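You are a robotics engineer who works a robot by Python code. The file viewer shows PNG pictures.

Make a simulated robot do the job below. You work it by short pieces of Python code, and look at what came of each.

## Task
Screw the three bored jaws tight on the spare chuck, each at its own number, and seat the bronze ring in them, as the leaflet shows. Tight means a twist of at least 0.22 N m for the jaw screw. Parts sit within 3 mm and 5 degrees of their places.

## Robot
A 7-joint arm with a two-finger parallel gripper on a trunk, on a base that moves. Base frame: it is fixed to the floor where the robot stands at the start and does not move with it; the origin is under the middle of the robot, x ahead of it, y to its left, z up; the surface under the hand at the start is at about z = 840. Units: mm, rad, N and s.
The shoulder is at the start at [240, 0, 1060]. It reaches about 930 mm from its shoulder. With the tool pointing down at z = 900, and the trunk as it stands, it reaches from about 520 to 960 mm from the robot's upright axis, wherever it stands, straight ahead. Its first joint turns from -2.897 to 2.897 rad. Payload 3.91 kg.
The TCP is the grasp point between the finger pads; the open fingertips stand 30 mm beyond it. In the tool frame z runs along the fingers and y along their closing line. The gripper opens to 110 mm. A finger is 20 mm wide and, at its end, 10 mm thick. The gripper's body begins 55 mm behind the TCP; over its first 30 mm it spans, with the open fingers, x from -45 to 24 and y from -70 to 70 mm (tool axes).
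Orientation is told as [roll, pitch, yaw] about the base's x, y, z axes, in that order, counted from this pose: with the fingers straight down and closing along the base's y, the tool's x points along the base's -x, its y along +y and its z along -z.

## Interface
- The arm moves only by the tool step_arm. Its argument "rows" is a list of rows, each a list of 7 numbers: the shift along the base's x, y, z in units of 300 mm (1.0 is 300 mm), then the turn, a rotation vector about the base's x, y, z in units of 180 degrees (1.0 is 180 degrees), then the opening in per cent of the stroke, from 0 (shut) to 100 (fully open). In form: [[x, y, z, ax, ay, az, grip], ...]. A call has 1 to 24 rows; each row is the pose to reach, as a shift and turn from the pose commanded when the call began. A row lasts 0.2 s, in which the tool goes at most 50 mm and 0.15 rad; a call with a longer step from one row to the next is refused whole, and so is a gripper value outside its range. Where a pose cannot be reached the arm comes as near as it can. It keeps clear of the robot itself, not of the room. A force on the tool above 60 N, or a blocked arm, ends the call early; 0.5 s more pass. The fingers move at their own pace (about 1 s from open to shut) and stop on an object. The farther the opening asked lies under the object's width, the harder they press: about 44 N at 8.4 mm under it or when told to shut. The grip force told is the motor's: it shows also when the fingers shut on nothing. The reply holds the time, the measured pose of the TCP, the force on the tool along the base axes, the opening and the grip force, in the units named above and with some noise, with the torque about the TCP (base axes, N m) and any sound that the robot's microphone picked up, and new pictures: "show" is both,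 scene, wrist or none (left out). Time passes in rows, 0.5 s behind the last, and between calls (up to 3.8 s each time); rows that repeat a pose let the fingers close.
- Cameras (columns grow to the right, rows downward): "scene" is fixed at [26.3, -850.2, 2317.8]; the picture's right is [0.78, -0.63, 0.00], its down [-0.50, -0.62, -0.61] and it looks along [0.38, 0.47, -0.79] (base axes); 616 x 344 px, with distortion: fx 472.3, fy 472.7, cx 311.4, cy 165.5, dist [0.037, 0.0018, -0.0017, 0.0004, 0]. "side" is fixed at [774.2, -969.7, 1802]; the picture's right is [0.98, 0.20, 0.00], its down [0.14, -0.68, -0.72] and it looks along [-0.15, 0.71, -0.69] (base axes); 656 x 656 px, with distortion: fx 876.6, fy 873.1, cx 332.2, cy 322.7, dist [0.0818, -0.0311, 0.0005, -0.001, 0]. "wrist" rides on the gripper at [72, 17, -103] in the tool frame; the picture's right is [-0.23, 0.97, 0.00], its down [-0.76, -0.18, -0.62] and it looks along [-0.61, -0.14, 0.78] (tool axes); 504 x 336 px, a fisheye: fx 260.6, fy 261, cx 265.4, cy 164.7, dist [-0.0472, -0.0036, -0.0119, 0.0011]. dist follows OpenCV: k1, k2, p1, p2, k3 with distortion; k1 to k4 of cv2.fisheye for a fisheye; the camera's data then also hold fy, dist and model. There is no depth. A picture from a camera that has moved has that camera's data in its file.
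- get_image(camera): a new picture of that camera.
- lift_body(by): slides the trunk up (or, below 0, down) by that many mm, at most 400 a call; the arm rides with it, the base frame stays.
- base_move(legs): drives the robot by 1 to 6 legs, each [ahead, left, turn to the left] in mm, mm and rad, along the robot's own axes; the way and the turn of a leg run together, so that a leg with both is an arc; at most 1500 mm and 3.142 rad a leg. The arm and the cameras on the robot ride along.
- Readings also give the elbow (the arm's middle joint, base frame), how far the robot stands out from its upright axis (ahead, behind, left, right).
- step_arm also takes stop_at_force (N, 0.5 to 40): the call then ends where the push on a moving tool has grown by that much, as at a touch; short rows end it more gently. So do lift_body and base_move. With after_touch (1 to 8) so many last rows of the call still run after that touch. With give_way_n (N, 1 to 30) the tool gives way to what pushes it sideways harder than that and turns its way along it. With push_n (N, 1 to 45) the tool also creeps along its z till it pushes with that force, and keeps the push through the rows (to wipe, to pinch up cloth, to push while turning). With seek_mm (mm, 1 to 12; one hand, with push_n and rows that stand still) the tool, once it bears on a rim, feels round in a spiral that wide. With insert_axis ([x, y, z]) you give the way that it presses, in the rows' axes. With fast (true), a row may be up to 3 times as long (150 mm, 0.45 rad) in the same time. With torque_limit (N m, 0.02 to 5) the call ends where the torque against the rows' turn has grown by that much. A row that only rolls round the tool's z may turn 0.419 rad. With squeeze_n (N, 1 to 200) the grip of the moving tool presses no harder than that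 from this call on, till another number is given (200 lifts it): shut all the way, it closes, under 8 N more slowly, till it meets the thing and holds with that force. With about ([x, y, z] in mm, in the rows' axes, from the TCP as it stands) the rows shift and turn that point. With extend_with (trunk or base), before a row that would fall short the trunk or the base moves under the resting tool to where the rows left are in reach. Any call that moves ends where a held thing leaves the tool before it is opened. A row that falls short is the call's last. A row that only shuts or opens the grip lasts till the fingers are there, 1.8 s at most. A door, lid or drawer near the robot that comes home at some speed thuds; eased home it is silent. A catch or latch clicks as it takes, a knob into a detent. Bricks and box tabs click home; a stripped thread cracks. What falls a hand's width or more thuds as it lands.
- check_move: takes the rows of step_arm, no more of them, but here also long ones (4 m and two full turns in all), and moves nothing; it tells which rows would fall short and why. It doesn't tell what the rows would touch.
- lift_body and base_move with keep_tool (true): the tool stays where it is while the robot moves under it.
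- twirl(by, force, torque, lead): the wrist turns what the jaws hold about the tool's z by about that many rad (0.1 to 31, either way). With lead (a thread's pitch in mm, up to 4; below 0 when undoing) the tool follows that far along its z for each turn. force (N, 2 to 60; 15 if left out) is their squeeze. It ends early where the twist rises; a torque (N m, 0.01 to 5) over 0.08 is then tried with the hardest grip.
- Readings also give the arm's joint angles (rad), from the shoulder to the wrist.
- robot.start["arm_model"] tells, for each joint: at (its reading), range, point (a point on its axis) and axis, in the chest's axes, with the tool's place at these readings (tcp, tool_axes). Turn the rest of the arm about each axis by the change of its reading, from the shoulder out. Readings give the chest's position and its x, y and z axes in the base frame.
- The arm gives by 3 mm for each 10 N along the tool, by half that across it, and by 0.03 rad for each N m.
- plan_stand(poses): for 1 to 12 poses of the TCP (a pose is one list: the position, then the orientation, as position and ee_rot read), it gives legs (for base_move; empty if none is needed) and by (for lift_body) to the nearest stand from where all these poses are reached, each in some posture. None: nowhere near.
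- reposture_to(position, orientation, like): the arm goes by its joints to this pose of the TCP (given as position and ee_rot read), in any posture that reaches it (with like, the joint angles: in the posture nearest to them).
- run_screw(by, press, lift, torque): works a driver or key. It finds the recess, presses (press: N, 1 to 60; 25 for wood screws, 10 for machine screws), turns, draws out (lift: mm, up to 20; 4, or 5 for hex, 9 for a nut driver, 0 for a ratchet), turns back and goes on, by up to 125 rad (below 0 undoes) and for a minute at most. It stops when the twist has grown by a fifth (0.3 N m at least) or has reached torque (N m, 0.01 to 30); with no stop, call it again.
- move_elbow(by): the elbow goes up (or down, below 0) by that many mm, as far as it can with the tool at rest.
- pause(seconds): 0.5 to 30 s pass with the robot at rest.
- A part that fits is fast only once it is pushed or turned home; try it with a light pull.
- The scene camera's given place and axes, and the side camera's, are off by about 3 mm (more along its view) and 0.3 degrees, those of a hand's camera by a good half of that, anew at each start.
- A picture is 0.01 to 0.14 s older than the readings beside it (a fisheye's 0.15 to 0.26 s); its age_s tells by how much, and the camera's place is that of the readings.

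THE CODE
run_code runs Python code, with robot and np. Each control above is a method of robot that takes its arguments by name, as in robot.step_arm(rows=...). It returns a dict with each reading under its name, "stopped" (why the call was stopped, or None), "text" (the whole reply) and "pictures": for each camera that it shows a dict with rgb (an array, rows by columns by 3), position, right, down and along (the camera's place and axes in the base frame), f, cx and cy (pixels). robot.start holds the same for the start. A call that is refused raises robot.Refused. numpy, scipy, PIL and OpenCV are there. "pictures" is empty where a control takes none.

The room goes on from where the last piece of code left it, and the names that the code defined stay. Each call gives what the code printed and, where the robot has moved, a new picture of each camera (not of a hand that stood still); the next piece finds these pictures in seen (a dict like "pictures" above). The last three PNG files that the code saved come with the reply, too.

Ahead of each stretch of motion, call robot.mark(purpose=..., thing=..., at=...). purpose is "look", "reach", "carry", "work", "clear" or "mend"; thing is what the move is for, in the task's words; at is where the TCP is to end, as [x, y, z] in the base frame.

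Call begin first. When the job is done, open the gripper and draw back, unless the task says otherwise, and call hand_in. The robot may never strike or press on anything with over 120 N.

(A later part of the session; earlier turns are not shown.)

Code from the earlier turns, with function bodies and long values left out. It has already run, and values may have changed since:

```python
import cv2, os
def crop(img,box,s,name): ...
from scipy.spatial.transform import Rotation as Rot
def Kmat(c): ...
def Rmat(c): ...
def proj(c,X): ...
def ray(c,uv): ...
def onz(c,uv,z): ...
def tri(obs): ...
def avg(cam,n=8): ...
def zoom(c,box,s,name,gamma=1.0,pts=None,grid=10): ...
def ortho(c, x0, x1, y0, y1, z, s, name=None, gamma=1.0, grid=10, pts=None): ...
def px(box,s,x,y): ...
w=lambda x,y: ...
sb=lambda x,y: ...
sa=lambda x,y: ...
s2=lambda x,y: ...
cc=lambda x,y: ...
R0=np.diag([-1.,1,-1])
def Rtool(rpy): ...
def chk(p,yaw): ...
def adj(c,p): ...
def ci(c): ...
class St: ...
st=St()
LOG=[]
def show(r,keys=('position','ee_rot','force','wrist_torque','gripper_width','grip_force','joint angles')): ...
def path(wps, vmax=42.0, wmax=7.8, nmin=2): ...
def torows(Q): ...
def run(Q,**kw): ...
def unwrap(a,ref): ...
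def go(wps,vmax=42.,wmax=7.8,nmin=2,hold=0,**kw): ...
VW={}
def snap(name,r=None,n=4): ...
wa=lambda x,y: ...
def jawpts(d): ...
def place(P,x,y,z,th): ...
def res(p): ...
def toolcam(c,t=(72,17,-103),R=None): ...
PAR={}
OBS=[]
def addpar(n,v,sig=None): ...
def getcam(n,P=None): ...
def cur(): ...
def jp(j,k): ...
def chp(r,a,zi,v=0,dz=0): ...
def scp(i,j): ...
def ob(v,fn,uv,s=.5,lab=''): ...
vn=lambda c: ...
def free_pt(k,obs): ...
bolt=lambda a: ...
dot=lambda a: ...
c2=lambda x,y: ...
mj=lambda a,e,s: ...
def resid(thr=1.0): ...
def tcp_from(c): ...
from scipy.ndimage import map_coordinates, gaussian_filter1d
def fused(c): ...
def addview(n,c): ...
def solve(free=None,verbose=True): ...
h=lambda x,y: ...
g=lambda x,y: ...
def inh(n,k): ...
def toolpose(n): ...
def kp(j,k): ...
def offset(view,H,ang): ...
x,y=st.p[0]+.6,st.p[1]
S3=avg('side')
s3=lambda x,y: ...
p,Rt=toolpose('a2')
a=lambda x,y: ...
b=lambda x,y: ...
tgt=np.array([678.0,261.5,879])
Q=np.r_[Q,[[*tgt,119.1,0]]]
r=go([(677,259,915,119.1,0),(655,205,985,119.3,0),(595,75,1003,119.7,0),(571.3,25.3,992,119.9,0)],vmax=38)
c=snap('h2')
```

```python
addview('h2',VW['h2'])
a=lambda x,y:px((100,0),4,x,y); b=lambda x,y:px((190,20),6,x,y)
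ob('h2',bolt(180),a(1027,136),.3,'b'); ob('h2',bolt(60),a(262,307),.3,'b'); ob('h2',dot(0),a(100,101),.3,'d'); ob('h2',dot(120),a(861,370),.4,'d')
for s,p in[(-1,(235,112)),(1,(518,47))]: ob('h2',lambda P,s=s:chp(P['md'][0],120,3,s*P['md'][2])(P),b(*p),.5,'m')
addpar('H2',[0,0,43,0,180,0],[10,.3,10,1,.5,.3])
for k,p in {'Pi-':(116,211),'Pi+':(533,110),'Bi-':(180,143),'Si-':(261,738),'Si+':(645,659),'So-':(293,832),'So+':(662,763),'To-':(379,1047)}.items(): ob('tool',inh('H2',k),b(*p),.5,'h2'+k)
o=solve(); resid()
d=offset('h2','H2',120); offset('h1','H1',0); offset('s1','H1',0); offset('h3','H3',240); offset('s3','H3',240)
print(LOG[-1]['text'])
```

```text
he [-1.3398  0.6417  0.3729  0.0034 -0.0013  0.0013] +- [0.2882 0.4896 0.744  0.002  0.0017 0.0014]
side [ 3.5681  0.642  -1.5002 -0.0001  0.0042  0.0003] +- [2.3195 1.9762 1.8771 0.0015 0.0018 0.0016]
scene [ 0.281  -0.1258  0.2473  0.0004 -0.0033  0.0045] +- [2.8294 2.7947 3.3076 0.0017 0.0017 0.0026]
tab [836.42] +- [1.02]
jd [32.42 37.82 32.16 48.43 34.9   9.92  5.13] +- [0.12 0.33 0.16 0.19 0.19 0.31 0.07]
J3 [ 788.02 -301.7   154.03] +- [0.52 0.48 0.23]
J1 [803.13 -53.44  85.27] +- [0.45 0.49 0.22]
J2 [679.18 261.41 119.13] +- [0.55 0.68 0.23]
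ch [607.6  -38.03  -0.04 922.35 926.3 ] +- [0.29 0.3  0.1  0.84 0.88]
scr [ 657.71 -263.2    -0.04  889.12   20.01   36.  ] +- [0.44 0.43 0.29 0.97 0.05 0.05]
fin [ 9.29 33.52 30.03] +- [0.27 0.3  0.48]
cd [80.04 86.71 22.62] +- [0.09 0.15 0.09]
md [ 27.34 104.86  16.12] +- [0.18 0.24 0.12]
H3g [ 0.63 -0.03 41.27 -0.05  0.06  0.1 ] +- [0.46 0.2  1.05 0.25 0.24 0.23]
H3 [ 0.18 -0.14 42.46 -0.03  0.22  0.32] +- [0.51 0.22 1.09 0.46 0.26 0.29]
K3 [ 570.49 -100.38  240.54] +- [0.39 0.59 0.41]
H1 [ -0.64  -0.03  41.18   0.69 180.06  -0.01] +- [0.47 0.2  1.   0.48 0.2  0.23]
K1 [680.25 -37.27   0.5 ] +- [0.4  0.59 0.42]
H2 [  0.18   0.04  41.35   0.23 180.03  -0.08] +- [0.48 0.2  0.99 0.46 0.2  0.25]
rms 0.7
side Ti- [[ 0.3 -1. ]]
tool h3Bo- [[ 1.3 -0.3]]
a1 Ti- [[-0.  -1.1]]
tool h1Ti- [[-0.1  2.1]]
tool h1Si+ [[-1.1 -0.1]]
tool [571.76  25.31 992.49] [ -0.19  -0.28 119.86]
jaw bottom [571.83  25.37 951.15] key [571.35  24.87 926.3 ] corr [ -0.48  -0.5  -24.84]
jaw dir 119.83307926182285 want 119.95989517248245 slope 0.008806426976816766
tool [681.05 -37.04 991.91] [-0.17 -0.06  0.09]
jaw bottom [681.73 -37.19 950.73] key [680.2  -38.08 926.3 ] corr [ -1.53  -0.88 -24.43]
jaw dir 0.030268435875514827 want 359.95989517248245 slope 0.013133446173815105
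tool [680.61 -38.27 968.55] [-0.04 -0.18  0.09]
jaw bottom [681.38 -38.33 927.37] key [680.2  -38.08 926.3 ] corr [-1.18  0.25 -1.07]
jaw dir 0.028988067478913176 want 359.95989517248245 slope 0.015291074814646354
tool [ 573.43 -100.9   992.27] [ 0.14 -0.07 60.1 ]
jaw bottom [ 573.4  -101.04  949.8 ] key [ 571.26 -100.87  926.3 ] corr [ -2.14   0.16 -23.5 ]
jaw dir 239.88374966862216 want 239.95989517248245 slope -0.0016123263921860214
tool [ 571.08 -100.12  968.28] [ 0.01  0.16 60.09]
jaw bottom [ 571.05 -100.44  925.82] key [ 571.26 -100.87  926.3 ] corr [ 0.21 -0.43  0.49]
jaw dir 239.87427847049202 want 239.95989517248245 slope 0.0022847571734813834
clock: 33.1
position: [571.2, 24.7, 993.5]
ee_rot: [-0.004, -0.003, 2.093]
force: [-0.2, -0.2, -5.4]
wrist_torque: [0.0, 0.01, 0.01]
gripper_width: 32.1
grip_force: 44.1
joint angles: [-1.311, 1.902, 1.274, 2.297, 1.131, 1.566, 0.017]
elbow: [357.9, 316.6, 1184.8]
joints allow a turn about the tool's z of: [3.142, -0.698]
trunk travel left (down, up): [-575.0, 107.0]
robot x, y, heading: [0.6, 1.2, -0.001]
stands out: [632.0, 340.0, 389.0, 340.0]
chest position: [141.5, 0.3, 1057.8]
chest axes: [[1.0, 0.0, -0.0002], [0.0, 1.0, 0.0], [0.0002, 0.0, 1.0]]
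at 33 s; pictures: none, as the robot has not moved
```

```python
x,y=st.p[0]-1.0,st.p[1]+0.35
Q=[[x+.4,y-.1,988,119.9,0],[x,y,984,120,0],[x,y,980.5,120,0]]+[[x,y,z,120,0] for z in np.arange(978,965.5,-1.5)]
r=run(Q,stop_at_force=9)
c=snap('s2'); print(*tcp_from(c))
zoom(c,(90,0,420,200),4,'a.png',0.7,grid=20)
S2=avg('side'); zoom(S2,(295,230,385,320),10,'b.png',0.5)
```

```text
position:[571.2, 25.6, 969.0] | ee_rot:[0.0, -0.002, 2.088] | force:[-0.9, 0.7, -4.6] | wrist_torque:[0.02, 0.02, 0.02] | gripper_width:32.1 | grip_force:44.0 | joint angles:[-1.311, 1.878, 1.33, 2.321, 1.185, 1.532, 0.01] | stopped: stopped in row 12: the force on the tool changed by as much as was asked; the commanded pose now lies on the row's line, as far along as the tool got | t 36.3
   > joints allow a turn about the tool's z of: [3.142, -0.873]
   > stopped in row 12: the force on the tool changed by as much as was asked; the commanded pose now lies on the row's line, as far along as the tool got
s2 cam in tool [  71.9   16.3 -102.9] cmd [571.2  25.6 969.  119.6]
[571.99496854  25.89002599 968.63611154] [ 0.00055044 -0.00202798  2.08993162]
at 36 s; pictures: scene, wrist, side, a.png, b.png
```

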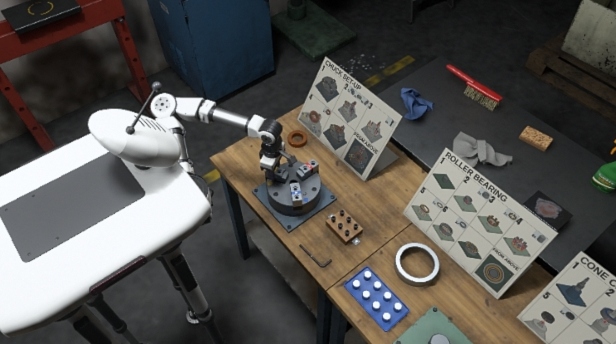

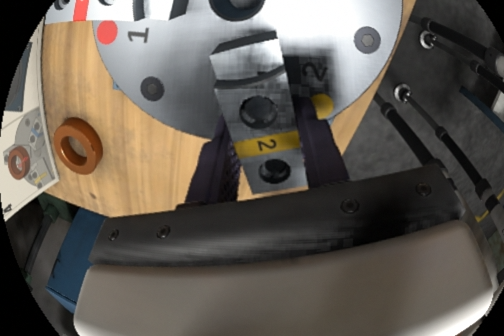

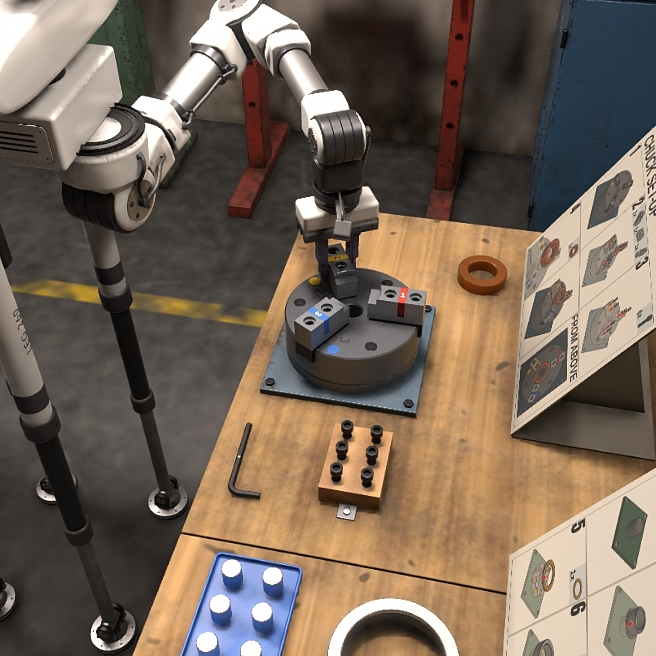

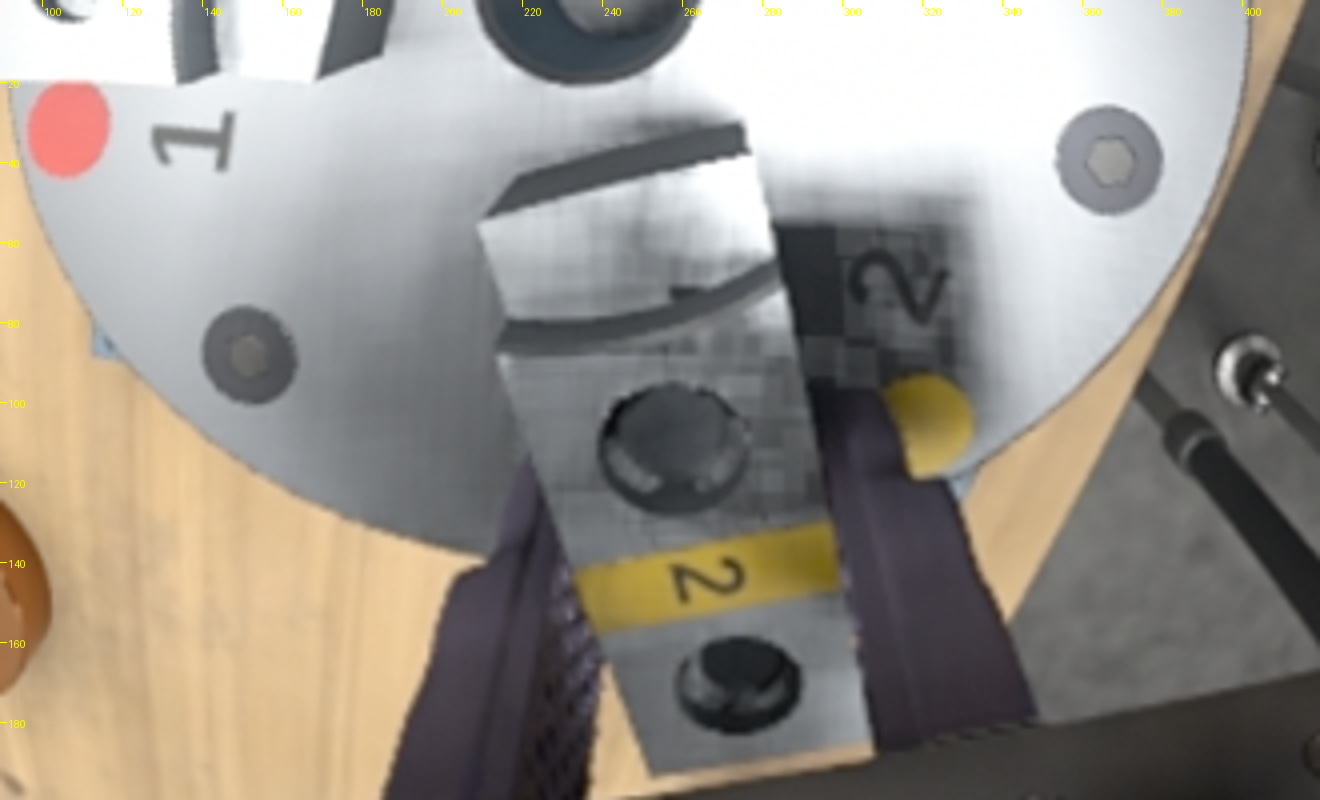

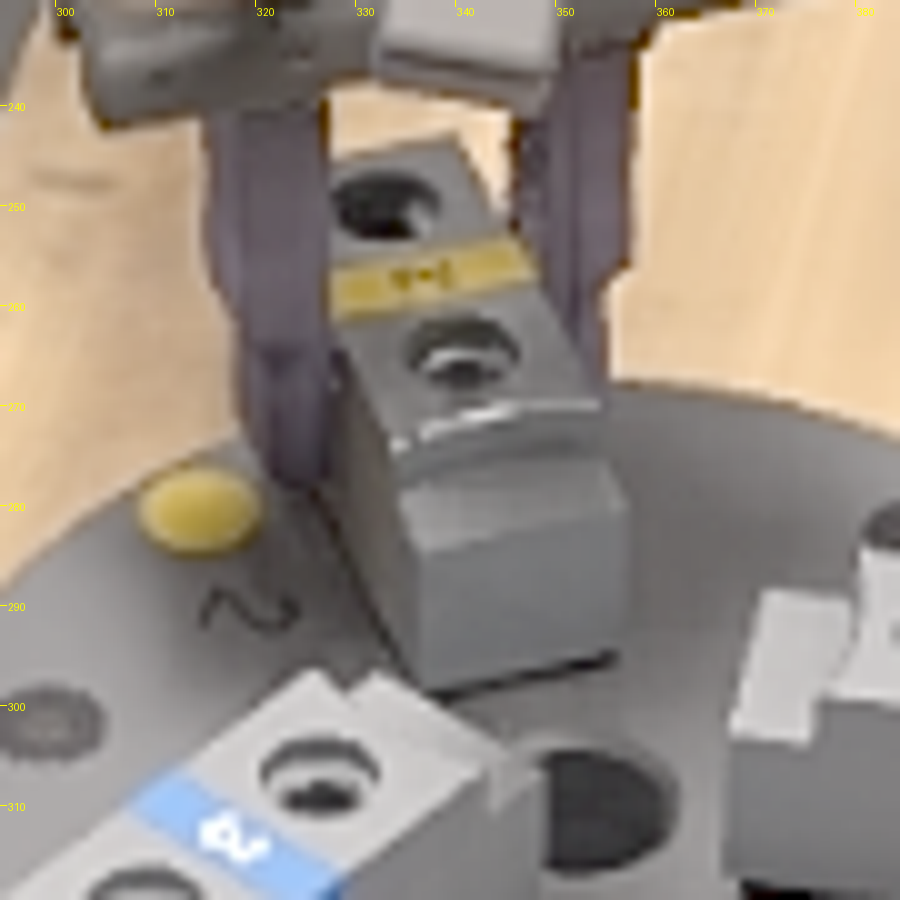

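```python
st.p=np.array([570.3,25.65,968.5]); st.yaw=120.
def run(Q,**kw):
    Q=np.array(Q,float)
    for i in range(0,len(Q),24):
        q=Q[i:i+24]; r=robot.step_arm(rows=torows(q),**kw); LOG.append(r)
        if r['stopped']:
            L=np.r_[[np.r_[st.p,st.yaw,st.g]],q]; t=np.linspace(0,len(q),40*len(q)+1)
            D=np.c_[[np.interp(t,np.arange(len(L)),L[:,j]) for j in range(5)]].T
            k=np.argmin(np.linalg.norm(D[:,:3]-np.array(r['position']),axis=1))
            st.p=D[k,:3].copy(); st.yaw=D[k,3]; st.g=D[k,4]; break
        st.p=q[-1,:3].copy(); st.yaw=q[-1,3]; st.g=q[-1,4]
    show(r); return r
robot.mark(purpose='clear',thing='jaw 2',at=[571,25,1010])
x,y=st.p[:2]
r=run([[x,y,968,120,48]])
robot.mark(purpose='reach',thing='jaw screw',at=[638,-227,914])
r=go([(x,y,1003,120,48),(590,-40,1025,105,42),(630,-190,1005,70,28),(637.2,-227.2,935,60,25)],vmax=38)
c=snap('as1'); print(*tcp_from(c))
zoom(c,(150,10,390,190),5,'a.png',0.7,grid=10)
S3=avg('side'); zoom(S3,(280,235,440,370),7,'c.png',0.6)
```

```text
position:[570.8, 24.8, 968.2] | ee_rot:[0.0, -0.002, 2.088] | force:[-0.1, -1.3, 0.5] | wrist_torque:[0.0, 0.01, -0.01] | gripper_width:53.4 | grip_force:0.0 | joint angles:[-1.309, 1.878, 1.332, 2.323, 1.187, 1.531, 0.009] | stopped: None | t 37.4
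   > joints allow a turn about the tool's z of: [3.142, -0.873]
position:[637.2, -226.3, 935.3] | ee_rot:[0.003, 0.003, 1.049] | force:[0.2, 0.8, -1.0] | wrist_torque:[0.0, -0.02, 0.04] | gripper_width:27.9 | grip_force:0.0 | joint angles:[-0.471, 1.78, 1.499, 1.937, 1.346, 1.56, 0.621] | stopped: None | t 40.2
   > joints allow a turn about the tool's z of: [2.269, -3.665]
as1 cam in tool [  71.9   16.1 -103.1] cmd [ 637.2 -227.2  935.    60. ]
[ 638.07442424 -227.12606904  935.09123705] [0.00310106 0.00357423 1.04898625]
at 40 s; pictures: scene, wrist, side, a.png, c.png
```

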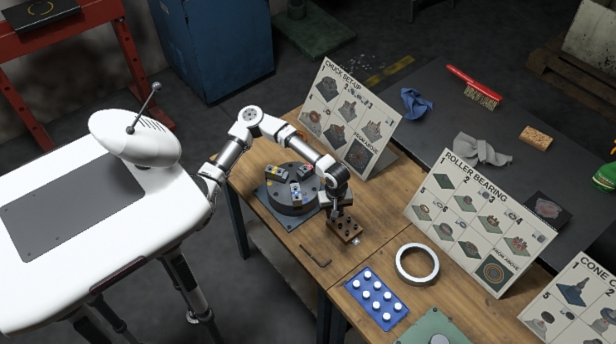

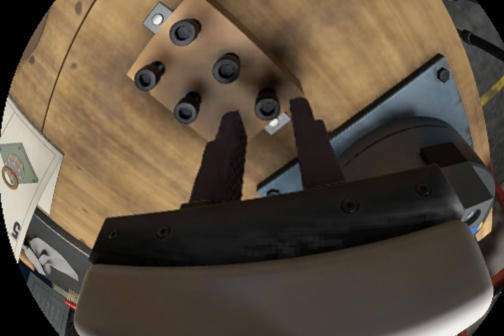

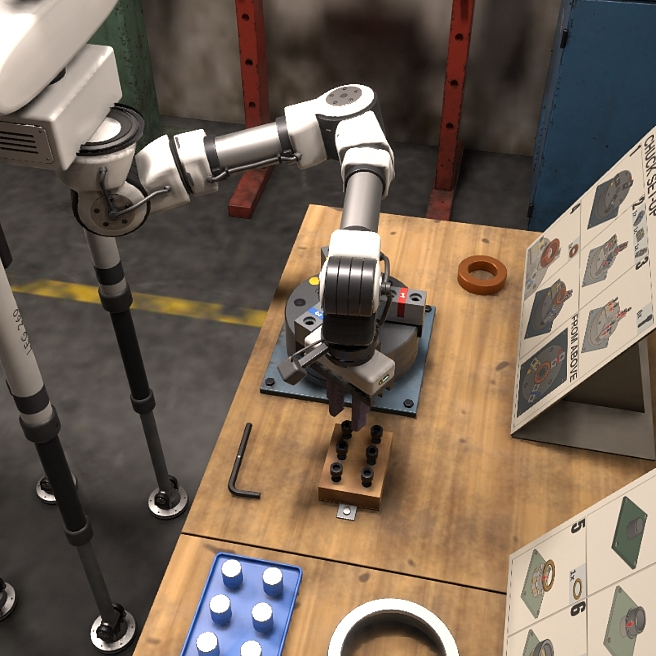

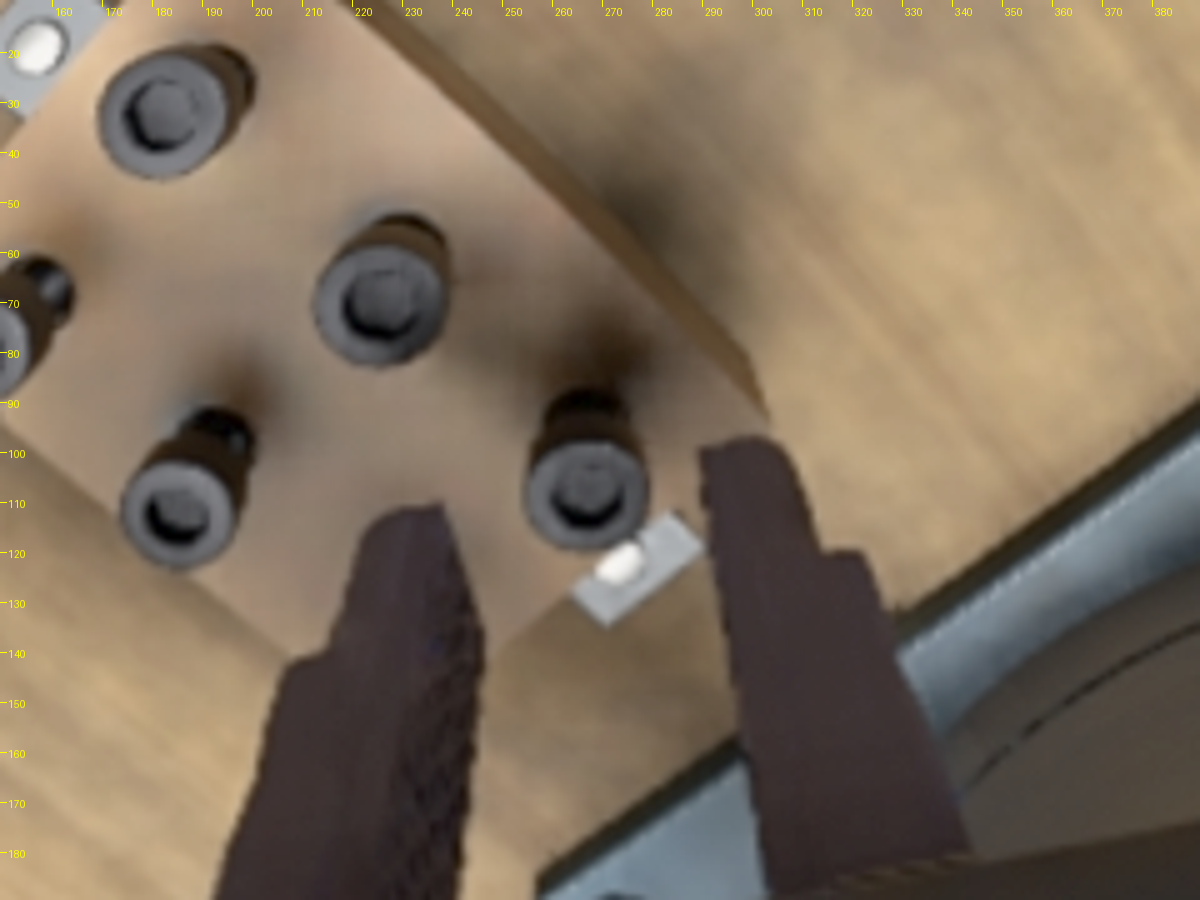

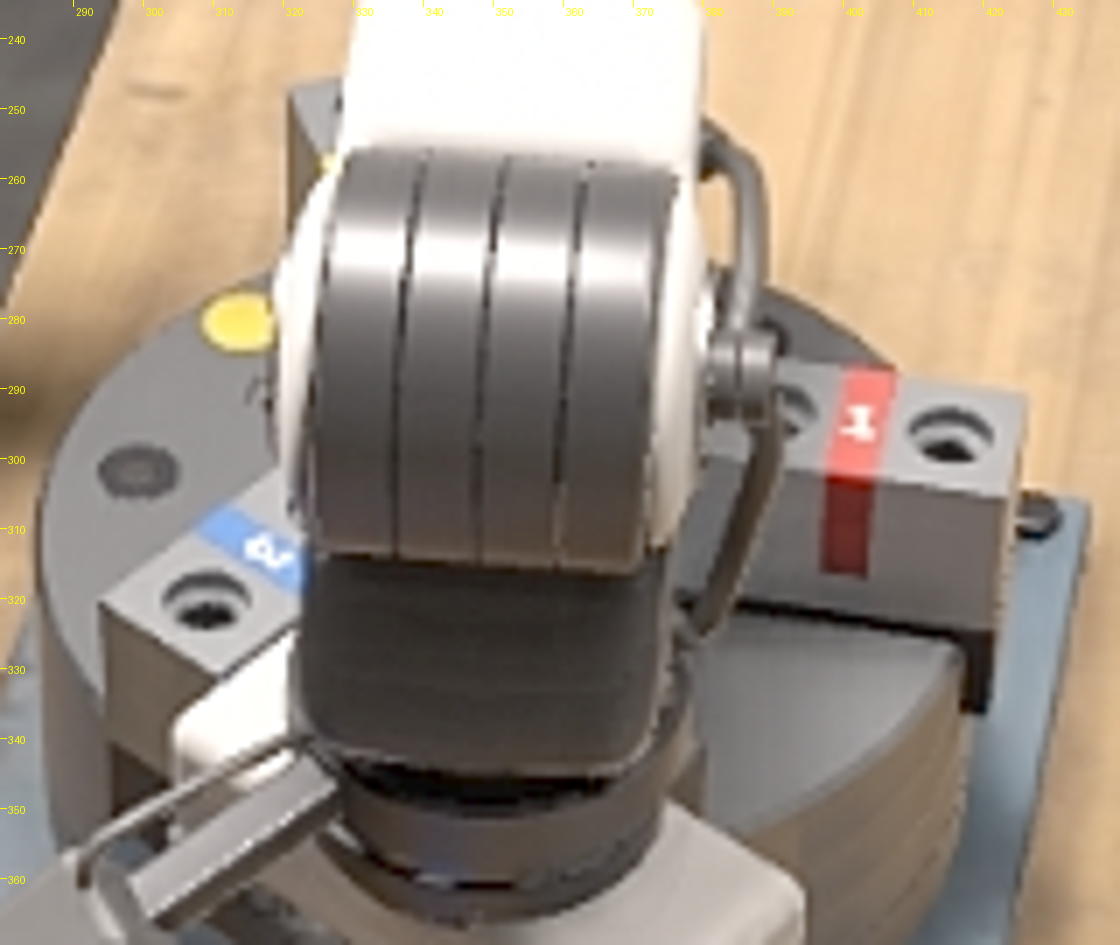

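```python
addview('as1',VW['as1']); VW['s2']['cmd']=np.array([570.3,25.65,968.2,120]); addview('s2',VW['s2'])
a=lambda x,y:px((150,10),5,x,y); b=lambda x,y:px((90,0),4,x,y)
for (i,j),p in {(-1,1):(586,494),(-1,0):(381,305),(-1,-1):(162,116),(1,1):(179,514)}.items(): ob('as1',scp(i,j),a(*p),.4,'sc')
ob('as1',lambda P:P['pt_rivet'],a(36,47),.5,'riv')
ob('s2',bolt(180),b(1109,160),.3,'b'); ob('s2',bolt(60),b(249,355),.3,'b'); ob('s2',dot(0),b(68,127),.4,'d'); ob('s2',dot(120),b(924,425),.5,'d')
o=solve(); resid()
offset('s2','H2',120)
p,Rt=toolpose('as1'); print(p,Rot.from_matrix(Rt@R0).as_euler('xyz',degrees=True)); 
print(scp(-1,1)(cur()), onz(getcam('as1'),a(586,494),PAR['scr'][0][3]))
print(np.linalg.norm(np.diff(onz(getcam('as1'),[a(524,496),a(648,492)],PAR['scr'][0][3]),axis=0)))
```

```text
he [-1.3785  0.5644  0.4143  0.0039 -0.0017  0.0013] +- [0.2841 0.4862 0.7046 0.002  0.0017 0.0013]
side [ 4.0927  0.8635 -1.2778 -0.0003  0.0045  0.0007] +- [2.3275 1.9433 1.8191 0.0015 0.0018 0.0016]
scene [ 0.2797 -0.1341  0.5091  0.0003 -0.0033  0.0047] +- [2.8295 2.7948 3.2824 0.0017 0.0017 0.0025]
tab [836.49] +- [0.97]
jd [32.41 37.8  32.16 48.42 34.89  9.91  5.13] +- [0.12 0.33 0.16 0.19 0.19 0.31 0.07]
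J3 [ 788.23 -301.61  154.05] +- [0.47 0.46 0.23]
J1 [803.25 -53.35  85.28] +- [0.41 0.48 0.22]
J2 [679.18 261.45 119.15] +- [0.54 0.67 0.22]
ch [607.72 -37.96  -0.03 922.34 926.28] +- [0.25 0.28 0.09 0.8  0.84]
scr [ 657.97 -262.97   -0.12  888.92   20.01   35.99] +- [0.38 0.38 0.23 0.92 0.05 0.05]
fin [ 9.28 33.5  30.01] +- [0.27 0.3  0.48]
cd [80.03 86.73 22.63] +- [0.09 0.14 0.08]
md [ 27.34 104.85  16.12] +- [0.18 0.24 0.12]
H3g [ 0.61 -0.02 41.28 -0.06  0.06  0.09] +- [0.43 0.2  1.02 0.25 0.24 0.23]
H3 [ 0.15 -0.13 42.47 -0.05  0.21  0.32] +- [0.49 0.22 1.07 0.46 0.26 0.29]
K3 [ 570.66 -100.32  240.57] +- [0.36 0.58 0.41]
H1 [ -0.67  -0.02  41.18   0.72 180.05  -0.01] +- [0.45 0.2  0.98 0.49 0.2  0.23]
K1 [680.38 -37.17   0.53] +- [0.37 0.58 0.42]
H2 [  0.16   0.05  41.35   0.26 180.02  -0.08] +- [0.46 0.2  0.96 0.46 0.2  0.25]
rms 5.09
side Ti- [[ 0.3 -1. ]]
tool h3Bo- [[ 1.3 -0.3]]
a1 Ti- [[-0.1 -1.1]]
tool h1Ti- [[-0.1  2.1]]
tool h1Si+ [[-1.1 -0.1]]
as1 sc [[38.7 31.5]]
tool [571.08  25.91 968.67] [  0.04  -0.13 119.78]
jaw bottom [571.04  25.81 927.32] key [571.46  24.93 926.28] corr [ 0.41 -0.88 -1.04]
jaw dir 119.75597033136461 want 119.97187634599936 slope 0.0067277341096880295
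[ 637.22676295 -227.33865476  935.290152  ] [ 0.18085767  0.20740986 60.06710445]
[[ 638.03708792 -226.93623161  888.92129464]] [[ 637.753741   -226.60938904  888.92129464]]
15.830199995209965
at 40 s; pictures: none, as the robot has not moved
```

```python
i=[k for k,o_ in enumerate(OBS) if o_[0]=='as1' and o_[4]=='sc'][-1]; OBS.pop(i); ob('as1',scp(1,0),a(179,514),.4,'sc')
x,y=637.8,-226.5
Q=path([(x,y,912.8,60,23)],vmax=14)
Q=np.r_[Q,[[x,y,912.8,60,0]]]
r=run(Q)
c=snap('gs1')
zoom(c,(200,50,340,190),7,'b.png',0.6,grid=10)
assert 12<r['gripper_width']<18
robot.mark(purpose='carry',thing='jaw screw',at=[580,-85,1000])
r=go([(x,y,945,60,0),(x-4,y+10,1000,60,0),(600,-135,1058,60,0),(579.3,-85.0,1048,60,0)],vmax=34)
c=snap('hs1'); print(*tcp_from(c))
zoom(c,(200,20,340,160),7,'a.png',0.6,grid=10)
S3=avg('side'); zoom(S3,(280,235,380,345),9,'c.png',0.6)
```

```text
position:[639.0, -227.2, 912.5] | ee_rot:[0.004, 0.003, 1.049] | force:[0.7, -0.4, -0.8] | wrist_torque:[0.01, 0.01, -0.01] | gripper_width:14.9 | grip_force:44.0 | joint angles:[-0.471, 1.754, 1.538, 1.948, 1.384, 1.532, 0.618] | stopped: None | t 41.9
   > joints allow a turn about the tool's z of: [2.269, -3.665]
gs1 cam in tool [  72.7   18.2 -104.2] cmd [ 637.8 -226.5  912.8   60. ]
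position:[578.2, -85.9, 1049.5] | ee_rot:[0.004, 0.003, 1.049] | force:[0.7, 1.4, -0.9] | wrist_torque:[-0.01, 0.01, -0.01] | gripper_width:14.9 | grip_force:43.7 | joint angles:[-0.904, 1.829, 1.124, 2.159, 1.094, 1.778, 0.73] | stopped: None | t 44.4
   > joints allow a turn about the tool's z of: [2.269, -3.84]
hs1 cam in tool [  71.2   16.  -104.5] cmd [ 579.3  -85.  1048.    60. ]
[ 579.50723357  -86.20465705 1050.6696905 ] [0.00486579 0.00345849 1.04739509]
at 44 s; pictures: scene, wrist, side, b.png, a.png, c.png
```

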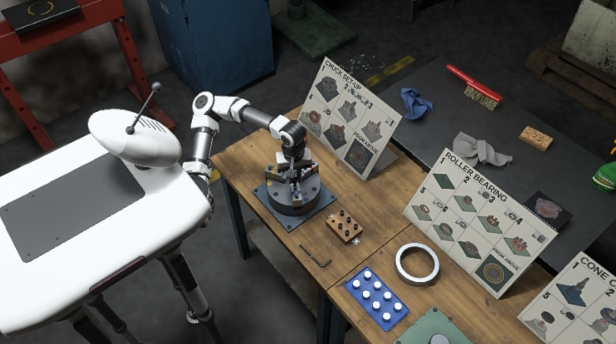

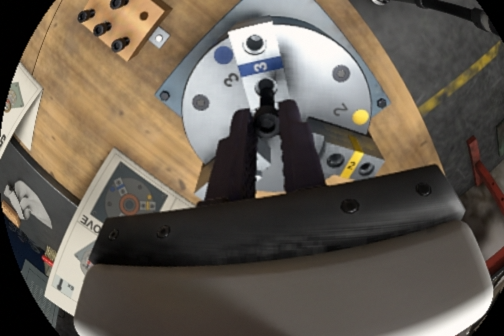

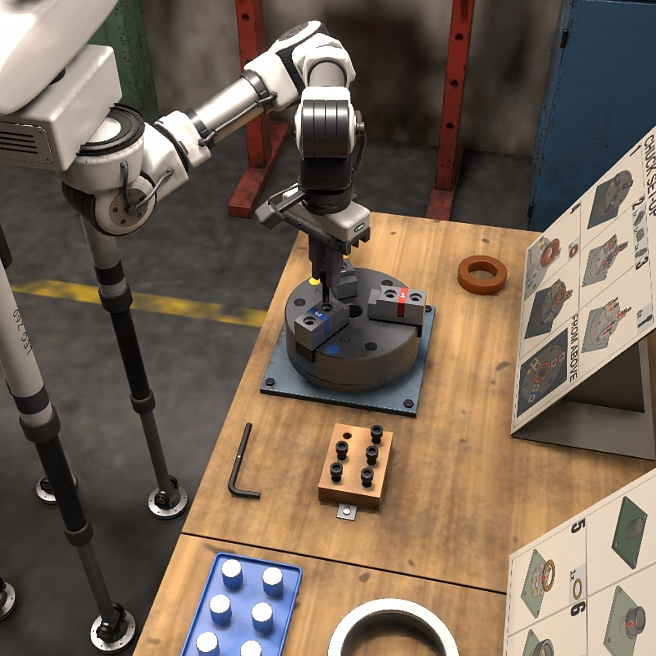

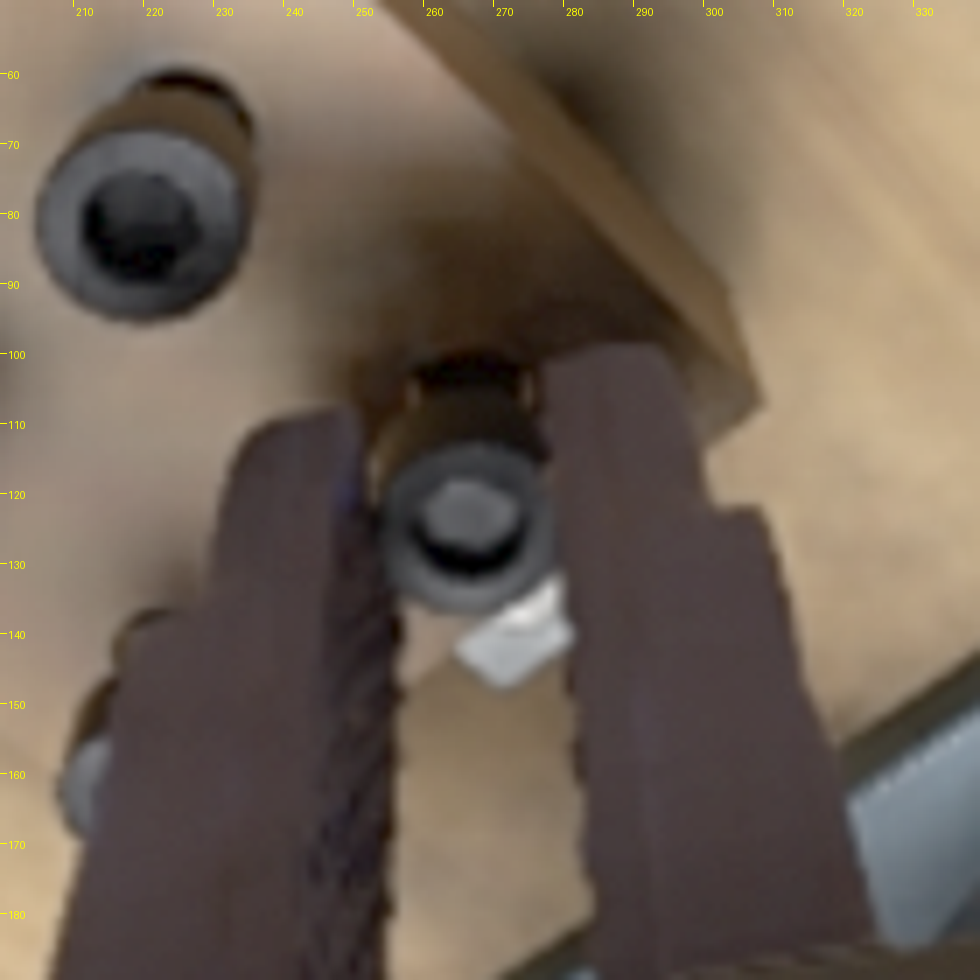

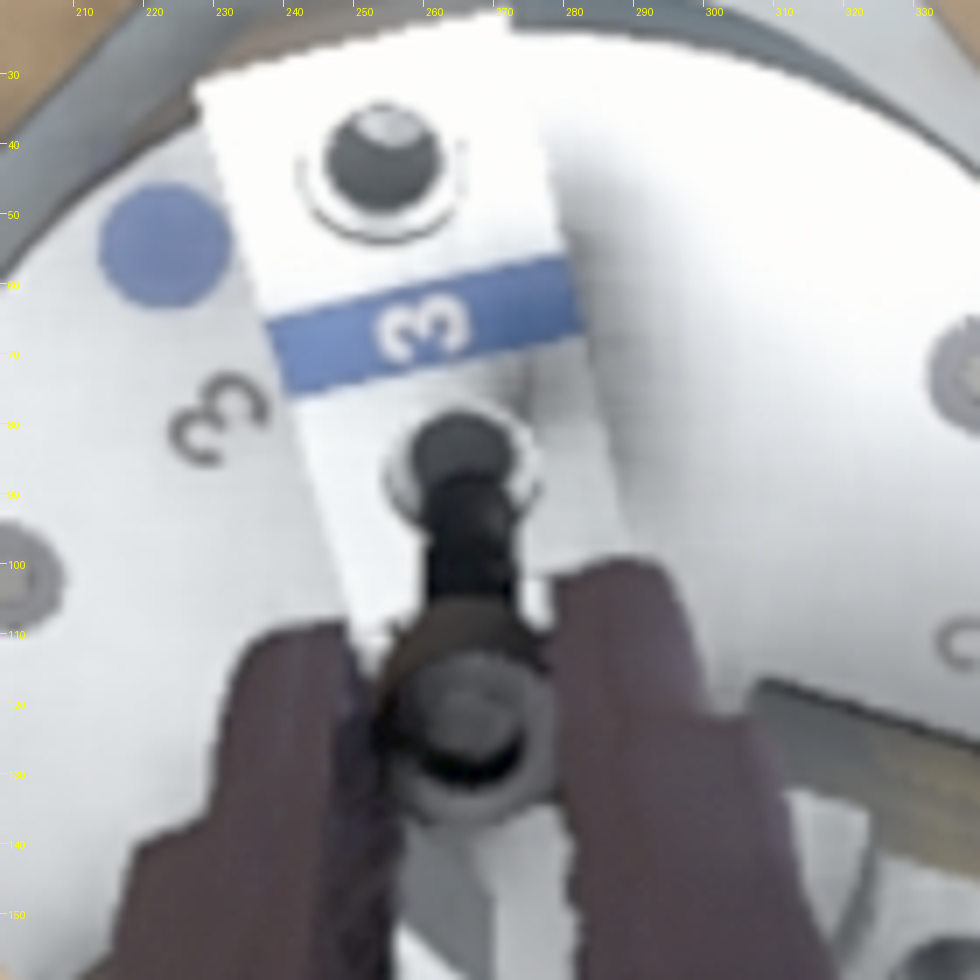

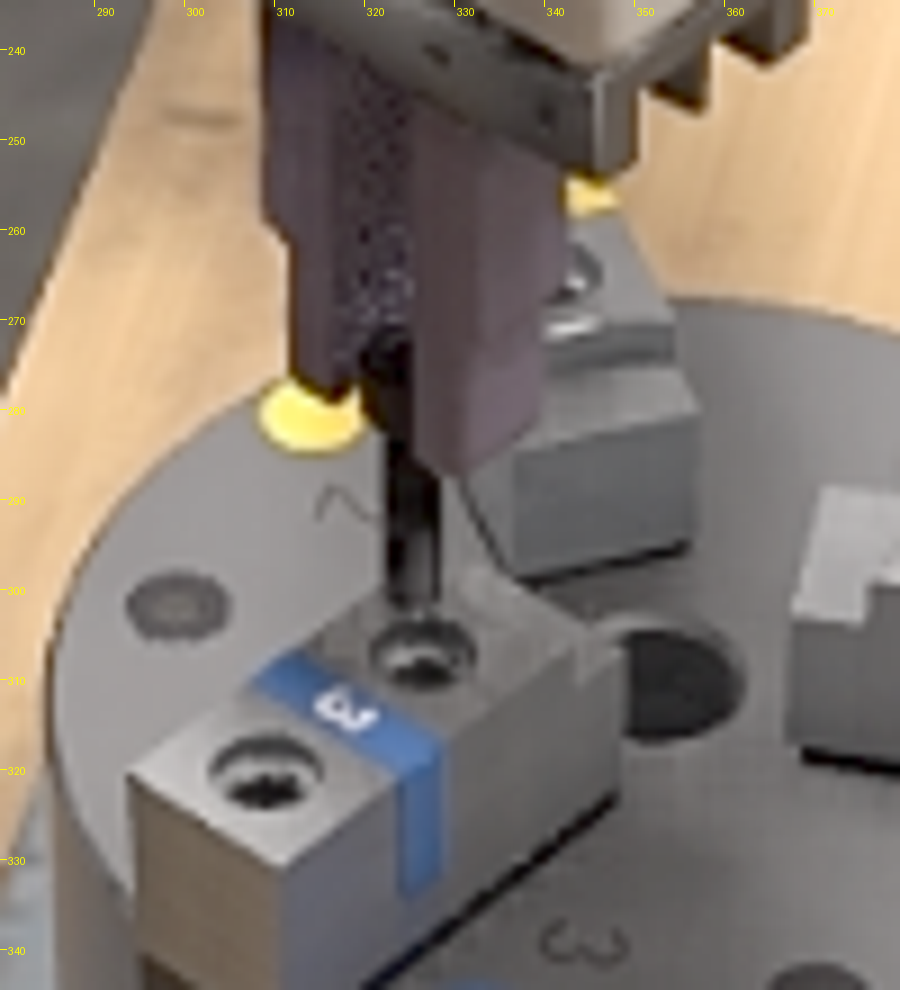

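```python
addview('hs1',VW['hs1']); addview('gs1',VW['gs1'])
zoom(VW['hs1'],(80,0,420,200),4,'b.png',0.8,grid=20)
a=lambda x,y:px((200,20),7,x,y)
for k,p in {'So+':(264,324),'So-':(568,253),'Si+':(290,402),'Si-':(586,331),'To+':(194,89)}.items(): ob('hs1',kp('K3',k),a(*p),.5,k)
ob('hs1',dot(240),a(165,246),.3,'d')
addpar('hd',[18,4.5],[.2,3])
hole=lambda j,s,top=False:kp(j,lambda P:[s*P['hd'][0],0,P['jd'][1]-(0 if top else P['hd'][1])])
ob('hs1',hole('K3',1),a(383,158),.4,'ho'); ob('hs1',hole('K3',-1),a(463,457),.5,'hi')
def blob(c,uv,rad=9):
    # centre of a round mark by radial edges
    img=c['rgb'].astype(float); ce=np.array(uv,float)
    for it in range(3):
        pts=[]
        for t in np.linspace(0,2*np.pi,48,endpoint=False):
            rr=np.arange(rad*.55,rad*1.5,.2); d=np.array([np.cos(t),np.sin(t)]); q=ce+rr[:,None]*d
            pr=np.array([map_coordinates(img[...,k],[q[:,1],q[:,0]],order=1) for k in range(3)])
            gr=np.linalg.norm(gaussian_filter1d(pr,3,axis=1,order=1),axis=0); pts.append(q[gr.argmax()])
        pts=np.array(pts,np.float32); e=cv2.fitEllipse(pts); ce=np.array(e[0])
    return ce,e[1]
P=cur(); cam=getcam('hs1')
for fn in [bolt(180),bolt(300),dot(120)]:
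    u=proj(cam,fn(P))[0]; ce,ax=blob(VW['hs1'],u,8.5); print(u,ce,ax); ob('hs1',fn,ce,.3,'b')
o=solve(); resid()
def circ(cn,r,n=24): t=np.linspace(0,2*np.pi,n,endpoint=False); return np.array(cn)+np.c_[r*np.cos(t),r*np.sin(t),0*t]
tc=getcam('tool'); print('head',onz(tc,a(466,735),24),onz(tc,a(466,735),23.5))
p,Rt=toolpose('hs1'); print(p,Rot.from_matrix(Rt@R0).as_euler('xyz',degrees=True),'hole',hole('K3',-1)(cur()), 'tip',p+Rt@[0,0,74])
pts=np.r_[proj(tc,circ([0,0,24],7.7)),proj(tc,circ([0,0,34],7.7)),proj(tc,circ([0,0,74],4.3)),proj(getcam('hs1'),circ(hole('K3',1)(cur())[0],6.2)),proj(getcam('hs1'),circ(hole('K3',1,True)(cur())[0],8.7))]
zoom(VW['hs1'],(225,25,305,145),10,'a.png',0.5,pts=pts)
```

```text
[340.27585317  72.15191934] [340.61761475  73.07904053] (17.247512817382812, 17.81520652770996)
[200.10138872 101.16099969] [200.20770264 102.13131714] (15.982757568359375, 17.405683517456055)
[359.62810871 115.61013663] [360.27563477 116.55286407] (14.20545768737793, 16.475191116333008)
he [-1.2755  0.7271  0.4527  0.0029 -0.0009  0.001 ] +- [0.2719 0.4769 0.7022 0.0018 0.0016 0.0013]
side [ 4.3234  1.1337 -0.5548 -0.0006  0.0046  0.0003] +- [2.2663 1.9053 1.7652 0.0014 0.0018 0.0015]
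scene [ 0.266  -0.183   0.7811  0.0003 -0.0033  0.0047] +- [2.8285 2.796  3.28   0.0017 0.0017 0.0025]
tab [836.45] +- [0.96]
jd [32.41 38.1  32.1  48.37 34.85  9.98  5.09] +- [0.11 0.3  0.15 0.18 0.19 0.31 0.07]
J3 [ 788.08 -301.53  154.02] +- [0.46 0.46 0.23]
J1 [803.11 -53.42  85.26] +- [0.41 0.48 0.22]
J2 [679.18 261.4  119.12] +- [0.54 0.65 0.22]
ch [607.72 -37.95  -0.06 922.52 926.68] +- [0.25 0.27 0.09 0.8  0.84]
scr [ 657.9  -262.91    0.15  889.25   20.01   36.  ] +- [0.37 0.37 0.2  0.9  0.05 0.05]
fin [ 9.28 33.5  30.01] +- [0.27 0.3  0.48]
cd [80.01 86.73 22.62] +- [0.08 0.13 0.08]
md [ 27.35 104.82  16.1 ] +- [0.18 0.24 0.12]
H3g [ 0.62 -0.03 41.49 -0.08  0.08  0.11] +- [0.42 0.2  1.   0.25 0.25 0.23]
H3 [ 0.15 -0.14 42.63 -0.12  0.23  0.34] +- [0.48 0.22 1.05 0.46 0.26 0.29]
K3 [ 570.97 -101.    240.65] +- [0.29 0.34 0.32]
H1 [ -0.65  -0.02  41.39   0.71 180.07   0.01] +- [0.44 0.2  0.96 0.48 0.2  0.23]
K1 [680.43 -37.73   0.5 ] +- [0.36 0.51 0.43]
H2 [  0.18   0.05  41.56   0.25 180.03  -0.07] +- [0.46 0.2  0.94 0.45 0.2  0.25]
hd [18.07  5.88] +- [0.17 1.08]
rms 0.69
side Ti- [[ 0.3 -1.1]]
tool h3Bo- [[ 1.3 -0.3]]
a1 Ti- [[-0.1 -1. ]]
a1 m [[1.  0.1]]
tool h1Ti- [[-0.1  2.2]]
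tool h1Si+ [[-1.1 -0. ]]
head [[-0.14025508 -0.4785596  24.        ]] [[ 0.13958055 -0.41441972 23.5       ]]
[ 578.94989724  -86.02069348 1048.96290771] [ 0.23814749  0.23771838 60.02559827] hole [[579.83003377 -85.25074808 958.89875407]] tip [578.53006781 -86.1329798  974.96418383]
at 44 s; pictures: b.png, a.png
```

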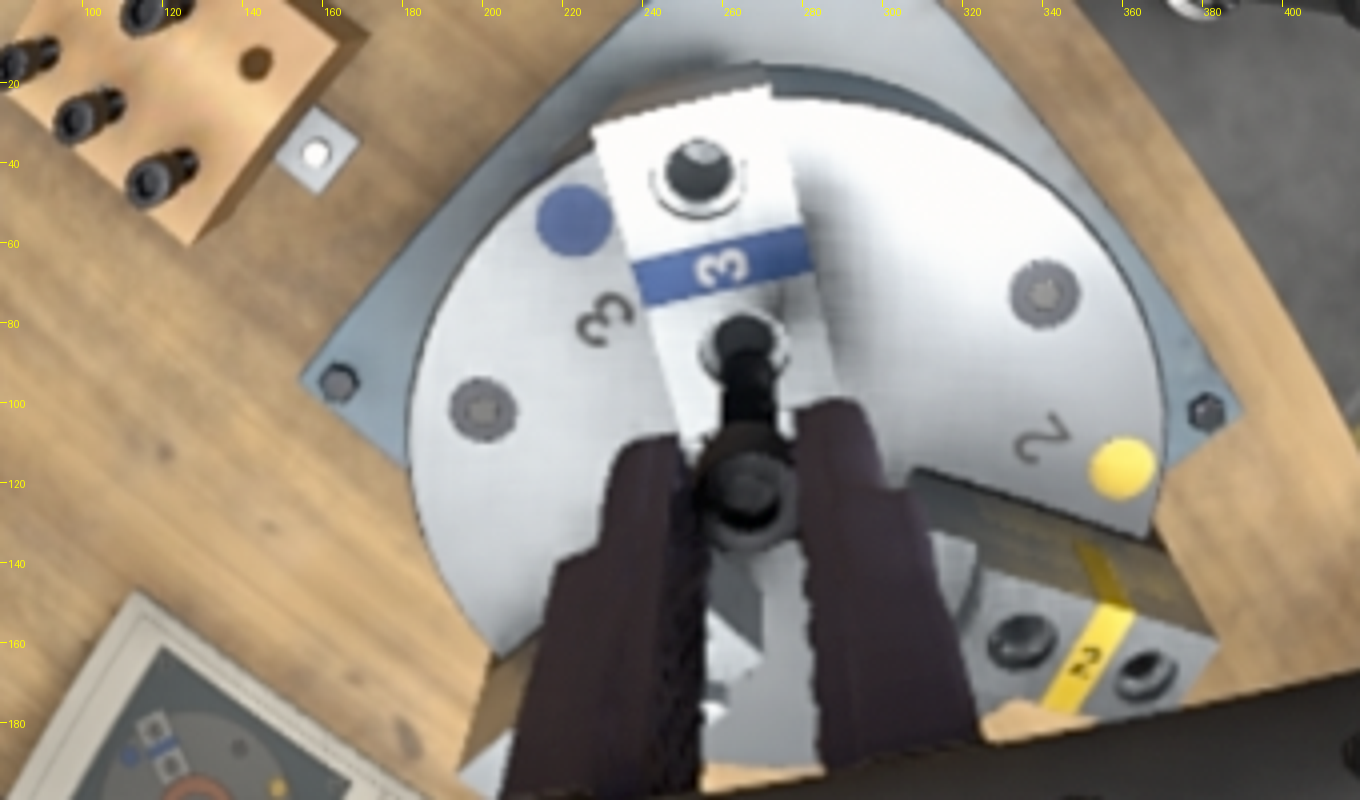

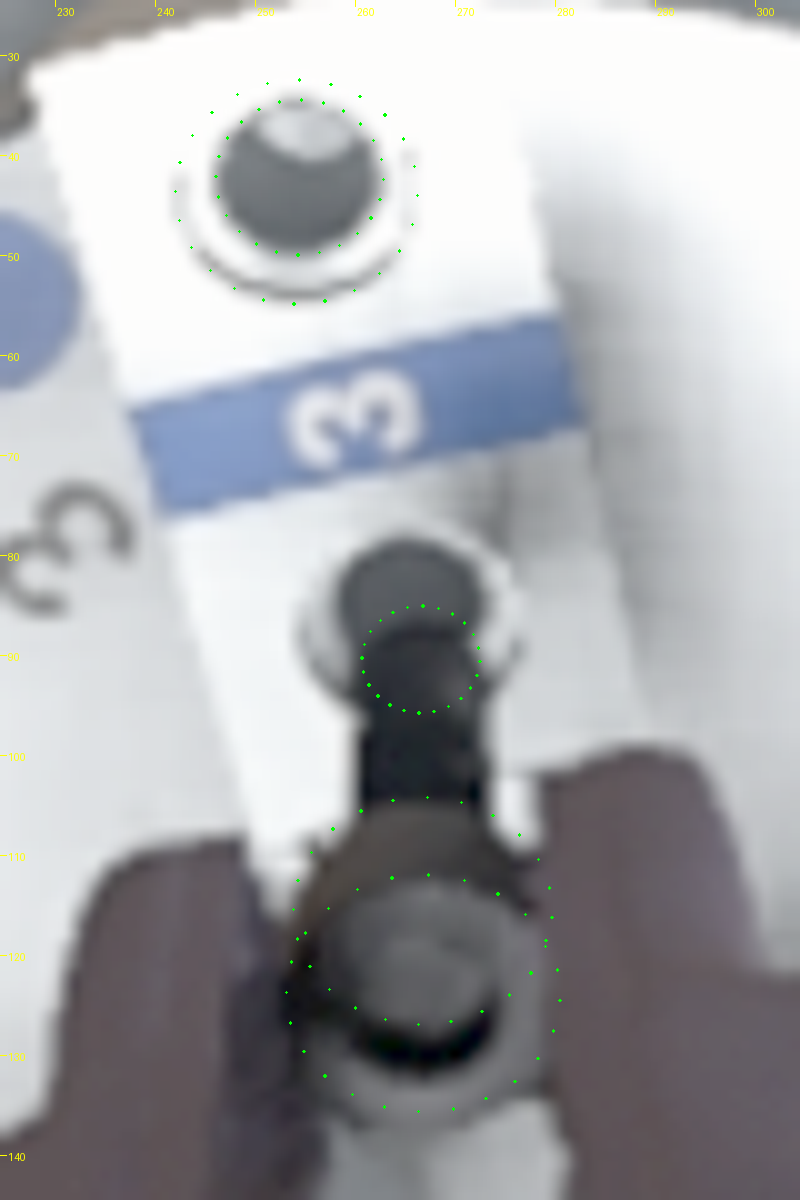

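```python
print(proj(getcam('side'),[p+Rt@[0,0,z] for z in (66,70,74)]), px((280,235),9,412,612))
x,y=st.p[0]+1.4,st.p[1]+0.8
r=run([[x-.4,y-.2,1043,60,0],[x,y,1038,60,0]]+[[x,y,z,60,0] for z in list(np.arange(1033,1007,-5))+[1004.5,1002,1000.5,999,997.5,996,995]],stop_at_force=5)
c=snap('is1'); print(*tcp_from(c))
zoom(c,(200,40,340,180),7,'a.png',0.6,grid=10)
S3=avg('side'); zoom(S3,(290,260,370,345),11,'c.png',0.6)
```

```text
[[325.43299918 297.79742737]
 [325.44008883 299.91730094]
 [325.44712969 302.02756709]] (325.27777777777777, 302.5)
position:[579.9, -83.8, 999.0] | ee_rot:[0.003, 0.005, 1.049] | force:[-1.7, -1.2, -0.2] | wrist_torque:[-0.05, -0.02, 0.02] | gripper_width:14.9 | grip_force:44.0 | joint angles:[-0.913, 1.768, 1.223, 2.225, 1.196, 1.714, 0.719] | stopped: stopped in row 15: the force on the tool changed by as much as was asked; the commanded pose now lies on the row's line, as far along as the tool got | t 47.9
   > joints allow a turn about the tool's z of: [2.269, -3.84]
   > stopped in row 15: the force on the tool changed by as much as was asked; the commanded pose now lies on the row's line, as far along as the tool got
is1 cam in tool [  73.5   14.7 -104.2] cmd [580.7 -84.2 999.   60. ]
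[581.2226309  -86.69279929 999.83205859] [0.00403408 0.00558728 1.04831196]
at 48 s; pictures: scene, wrist, side, a.png, c.png
```

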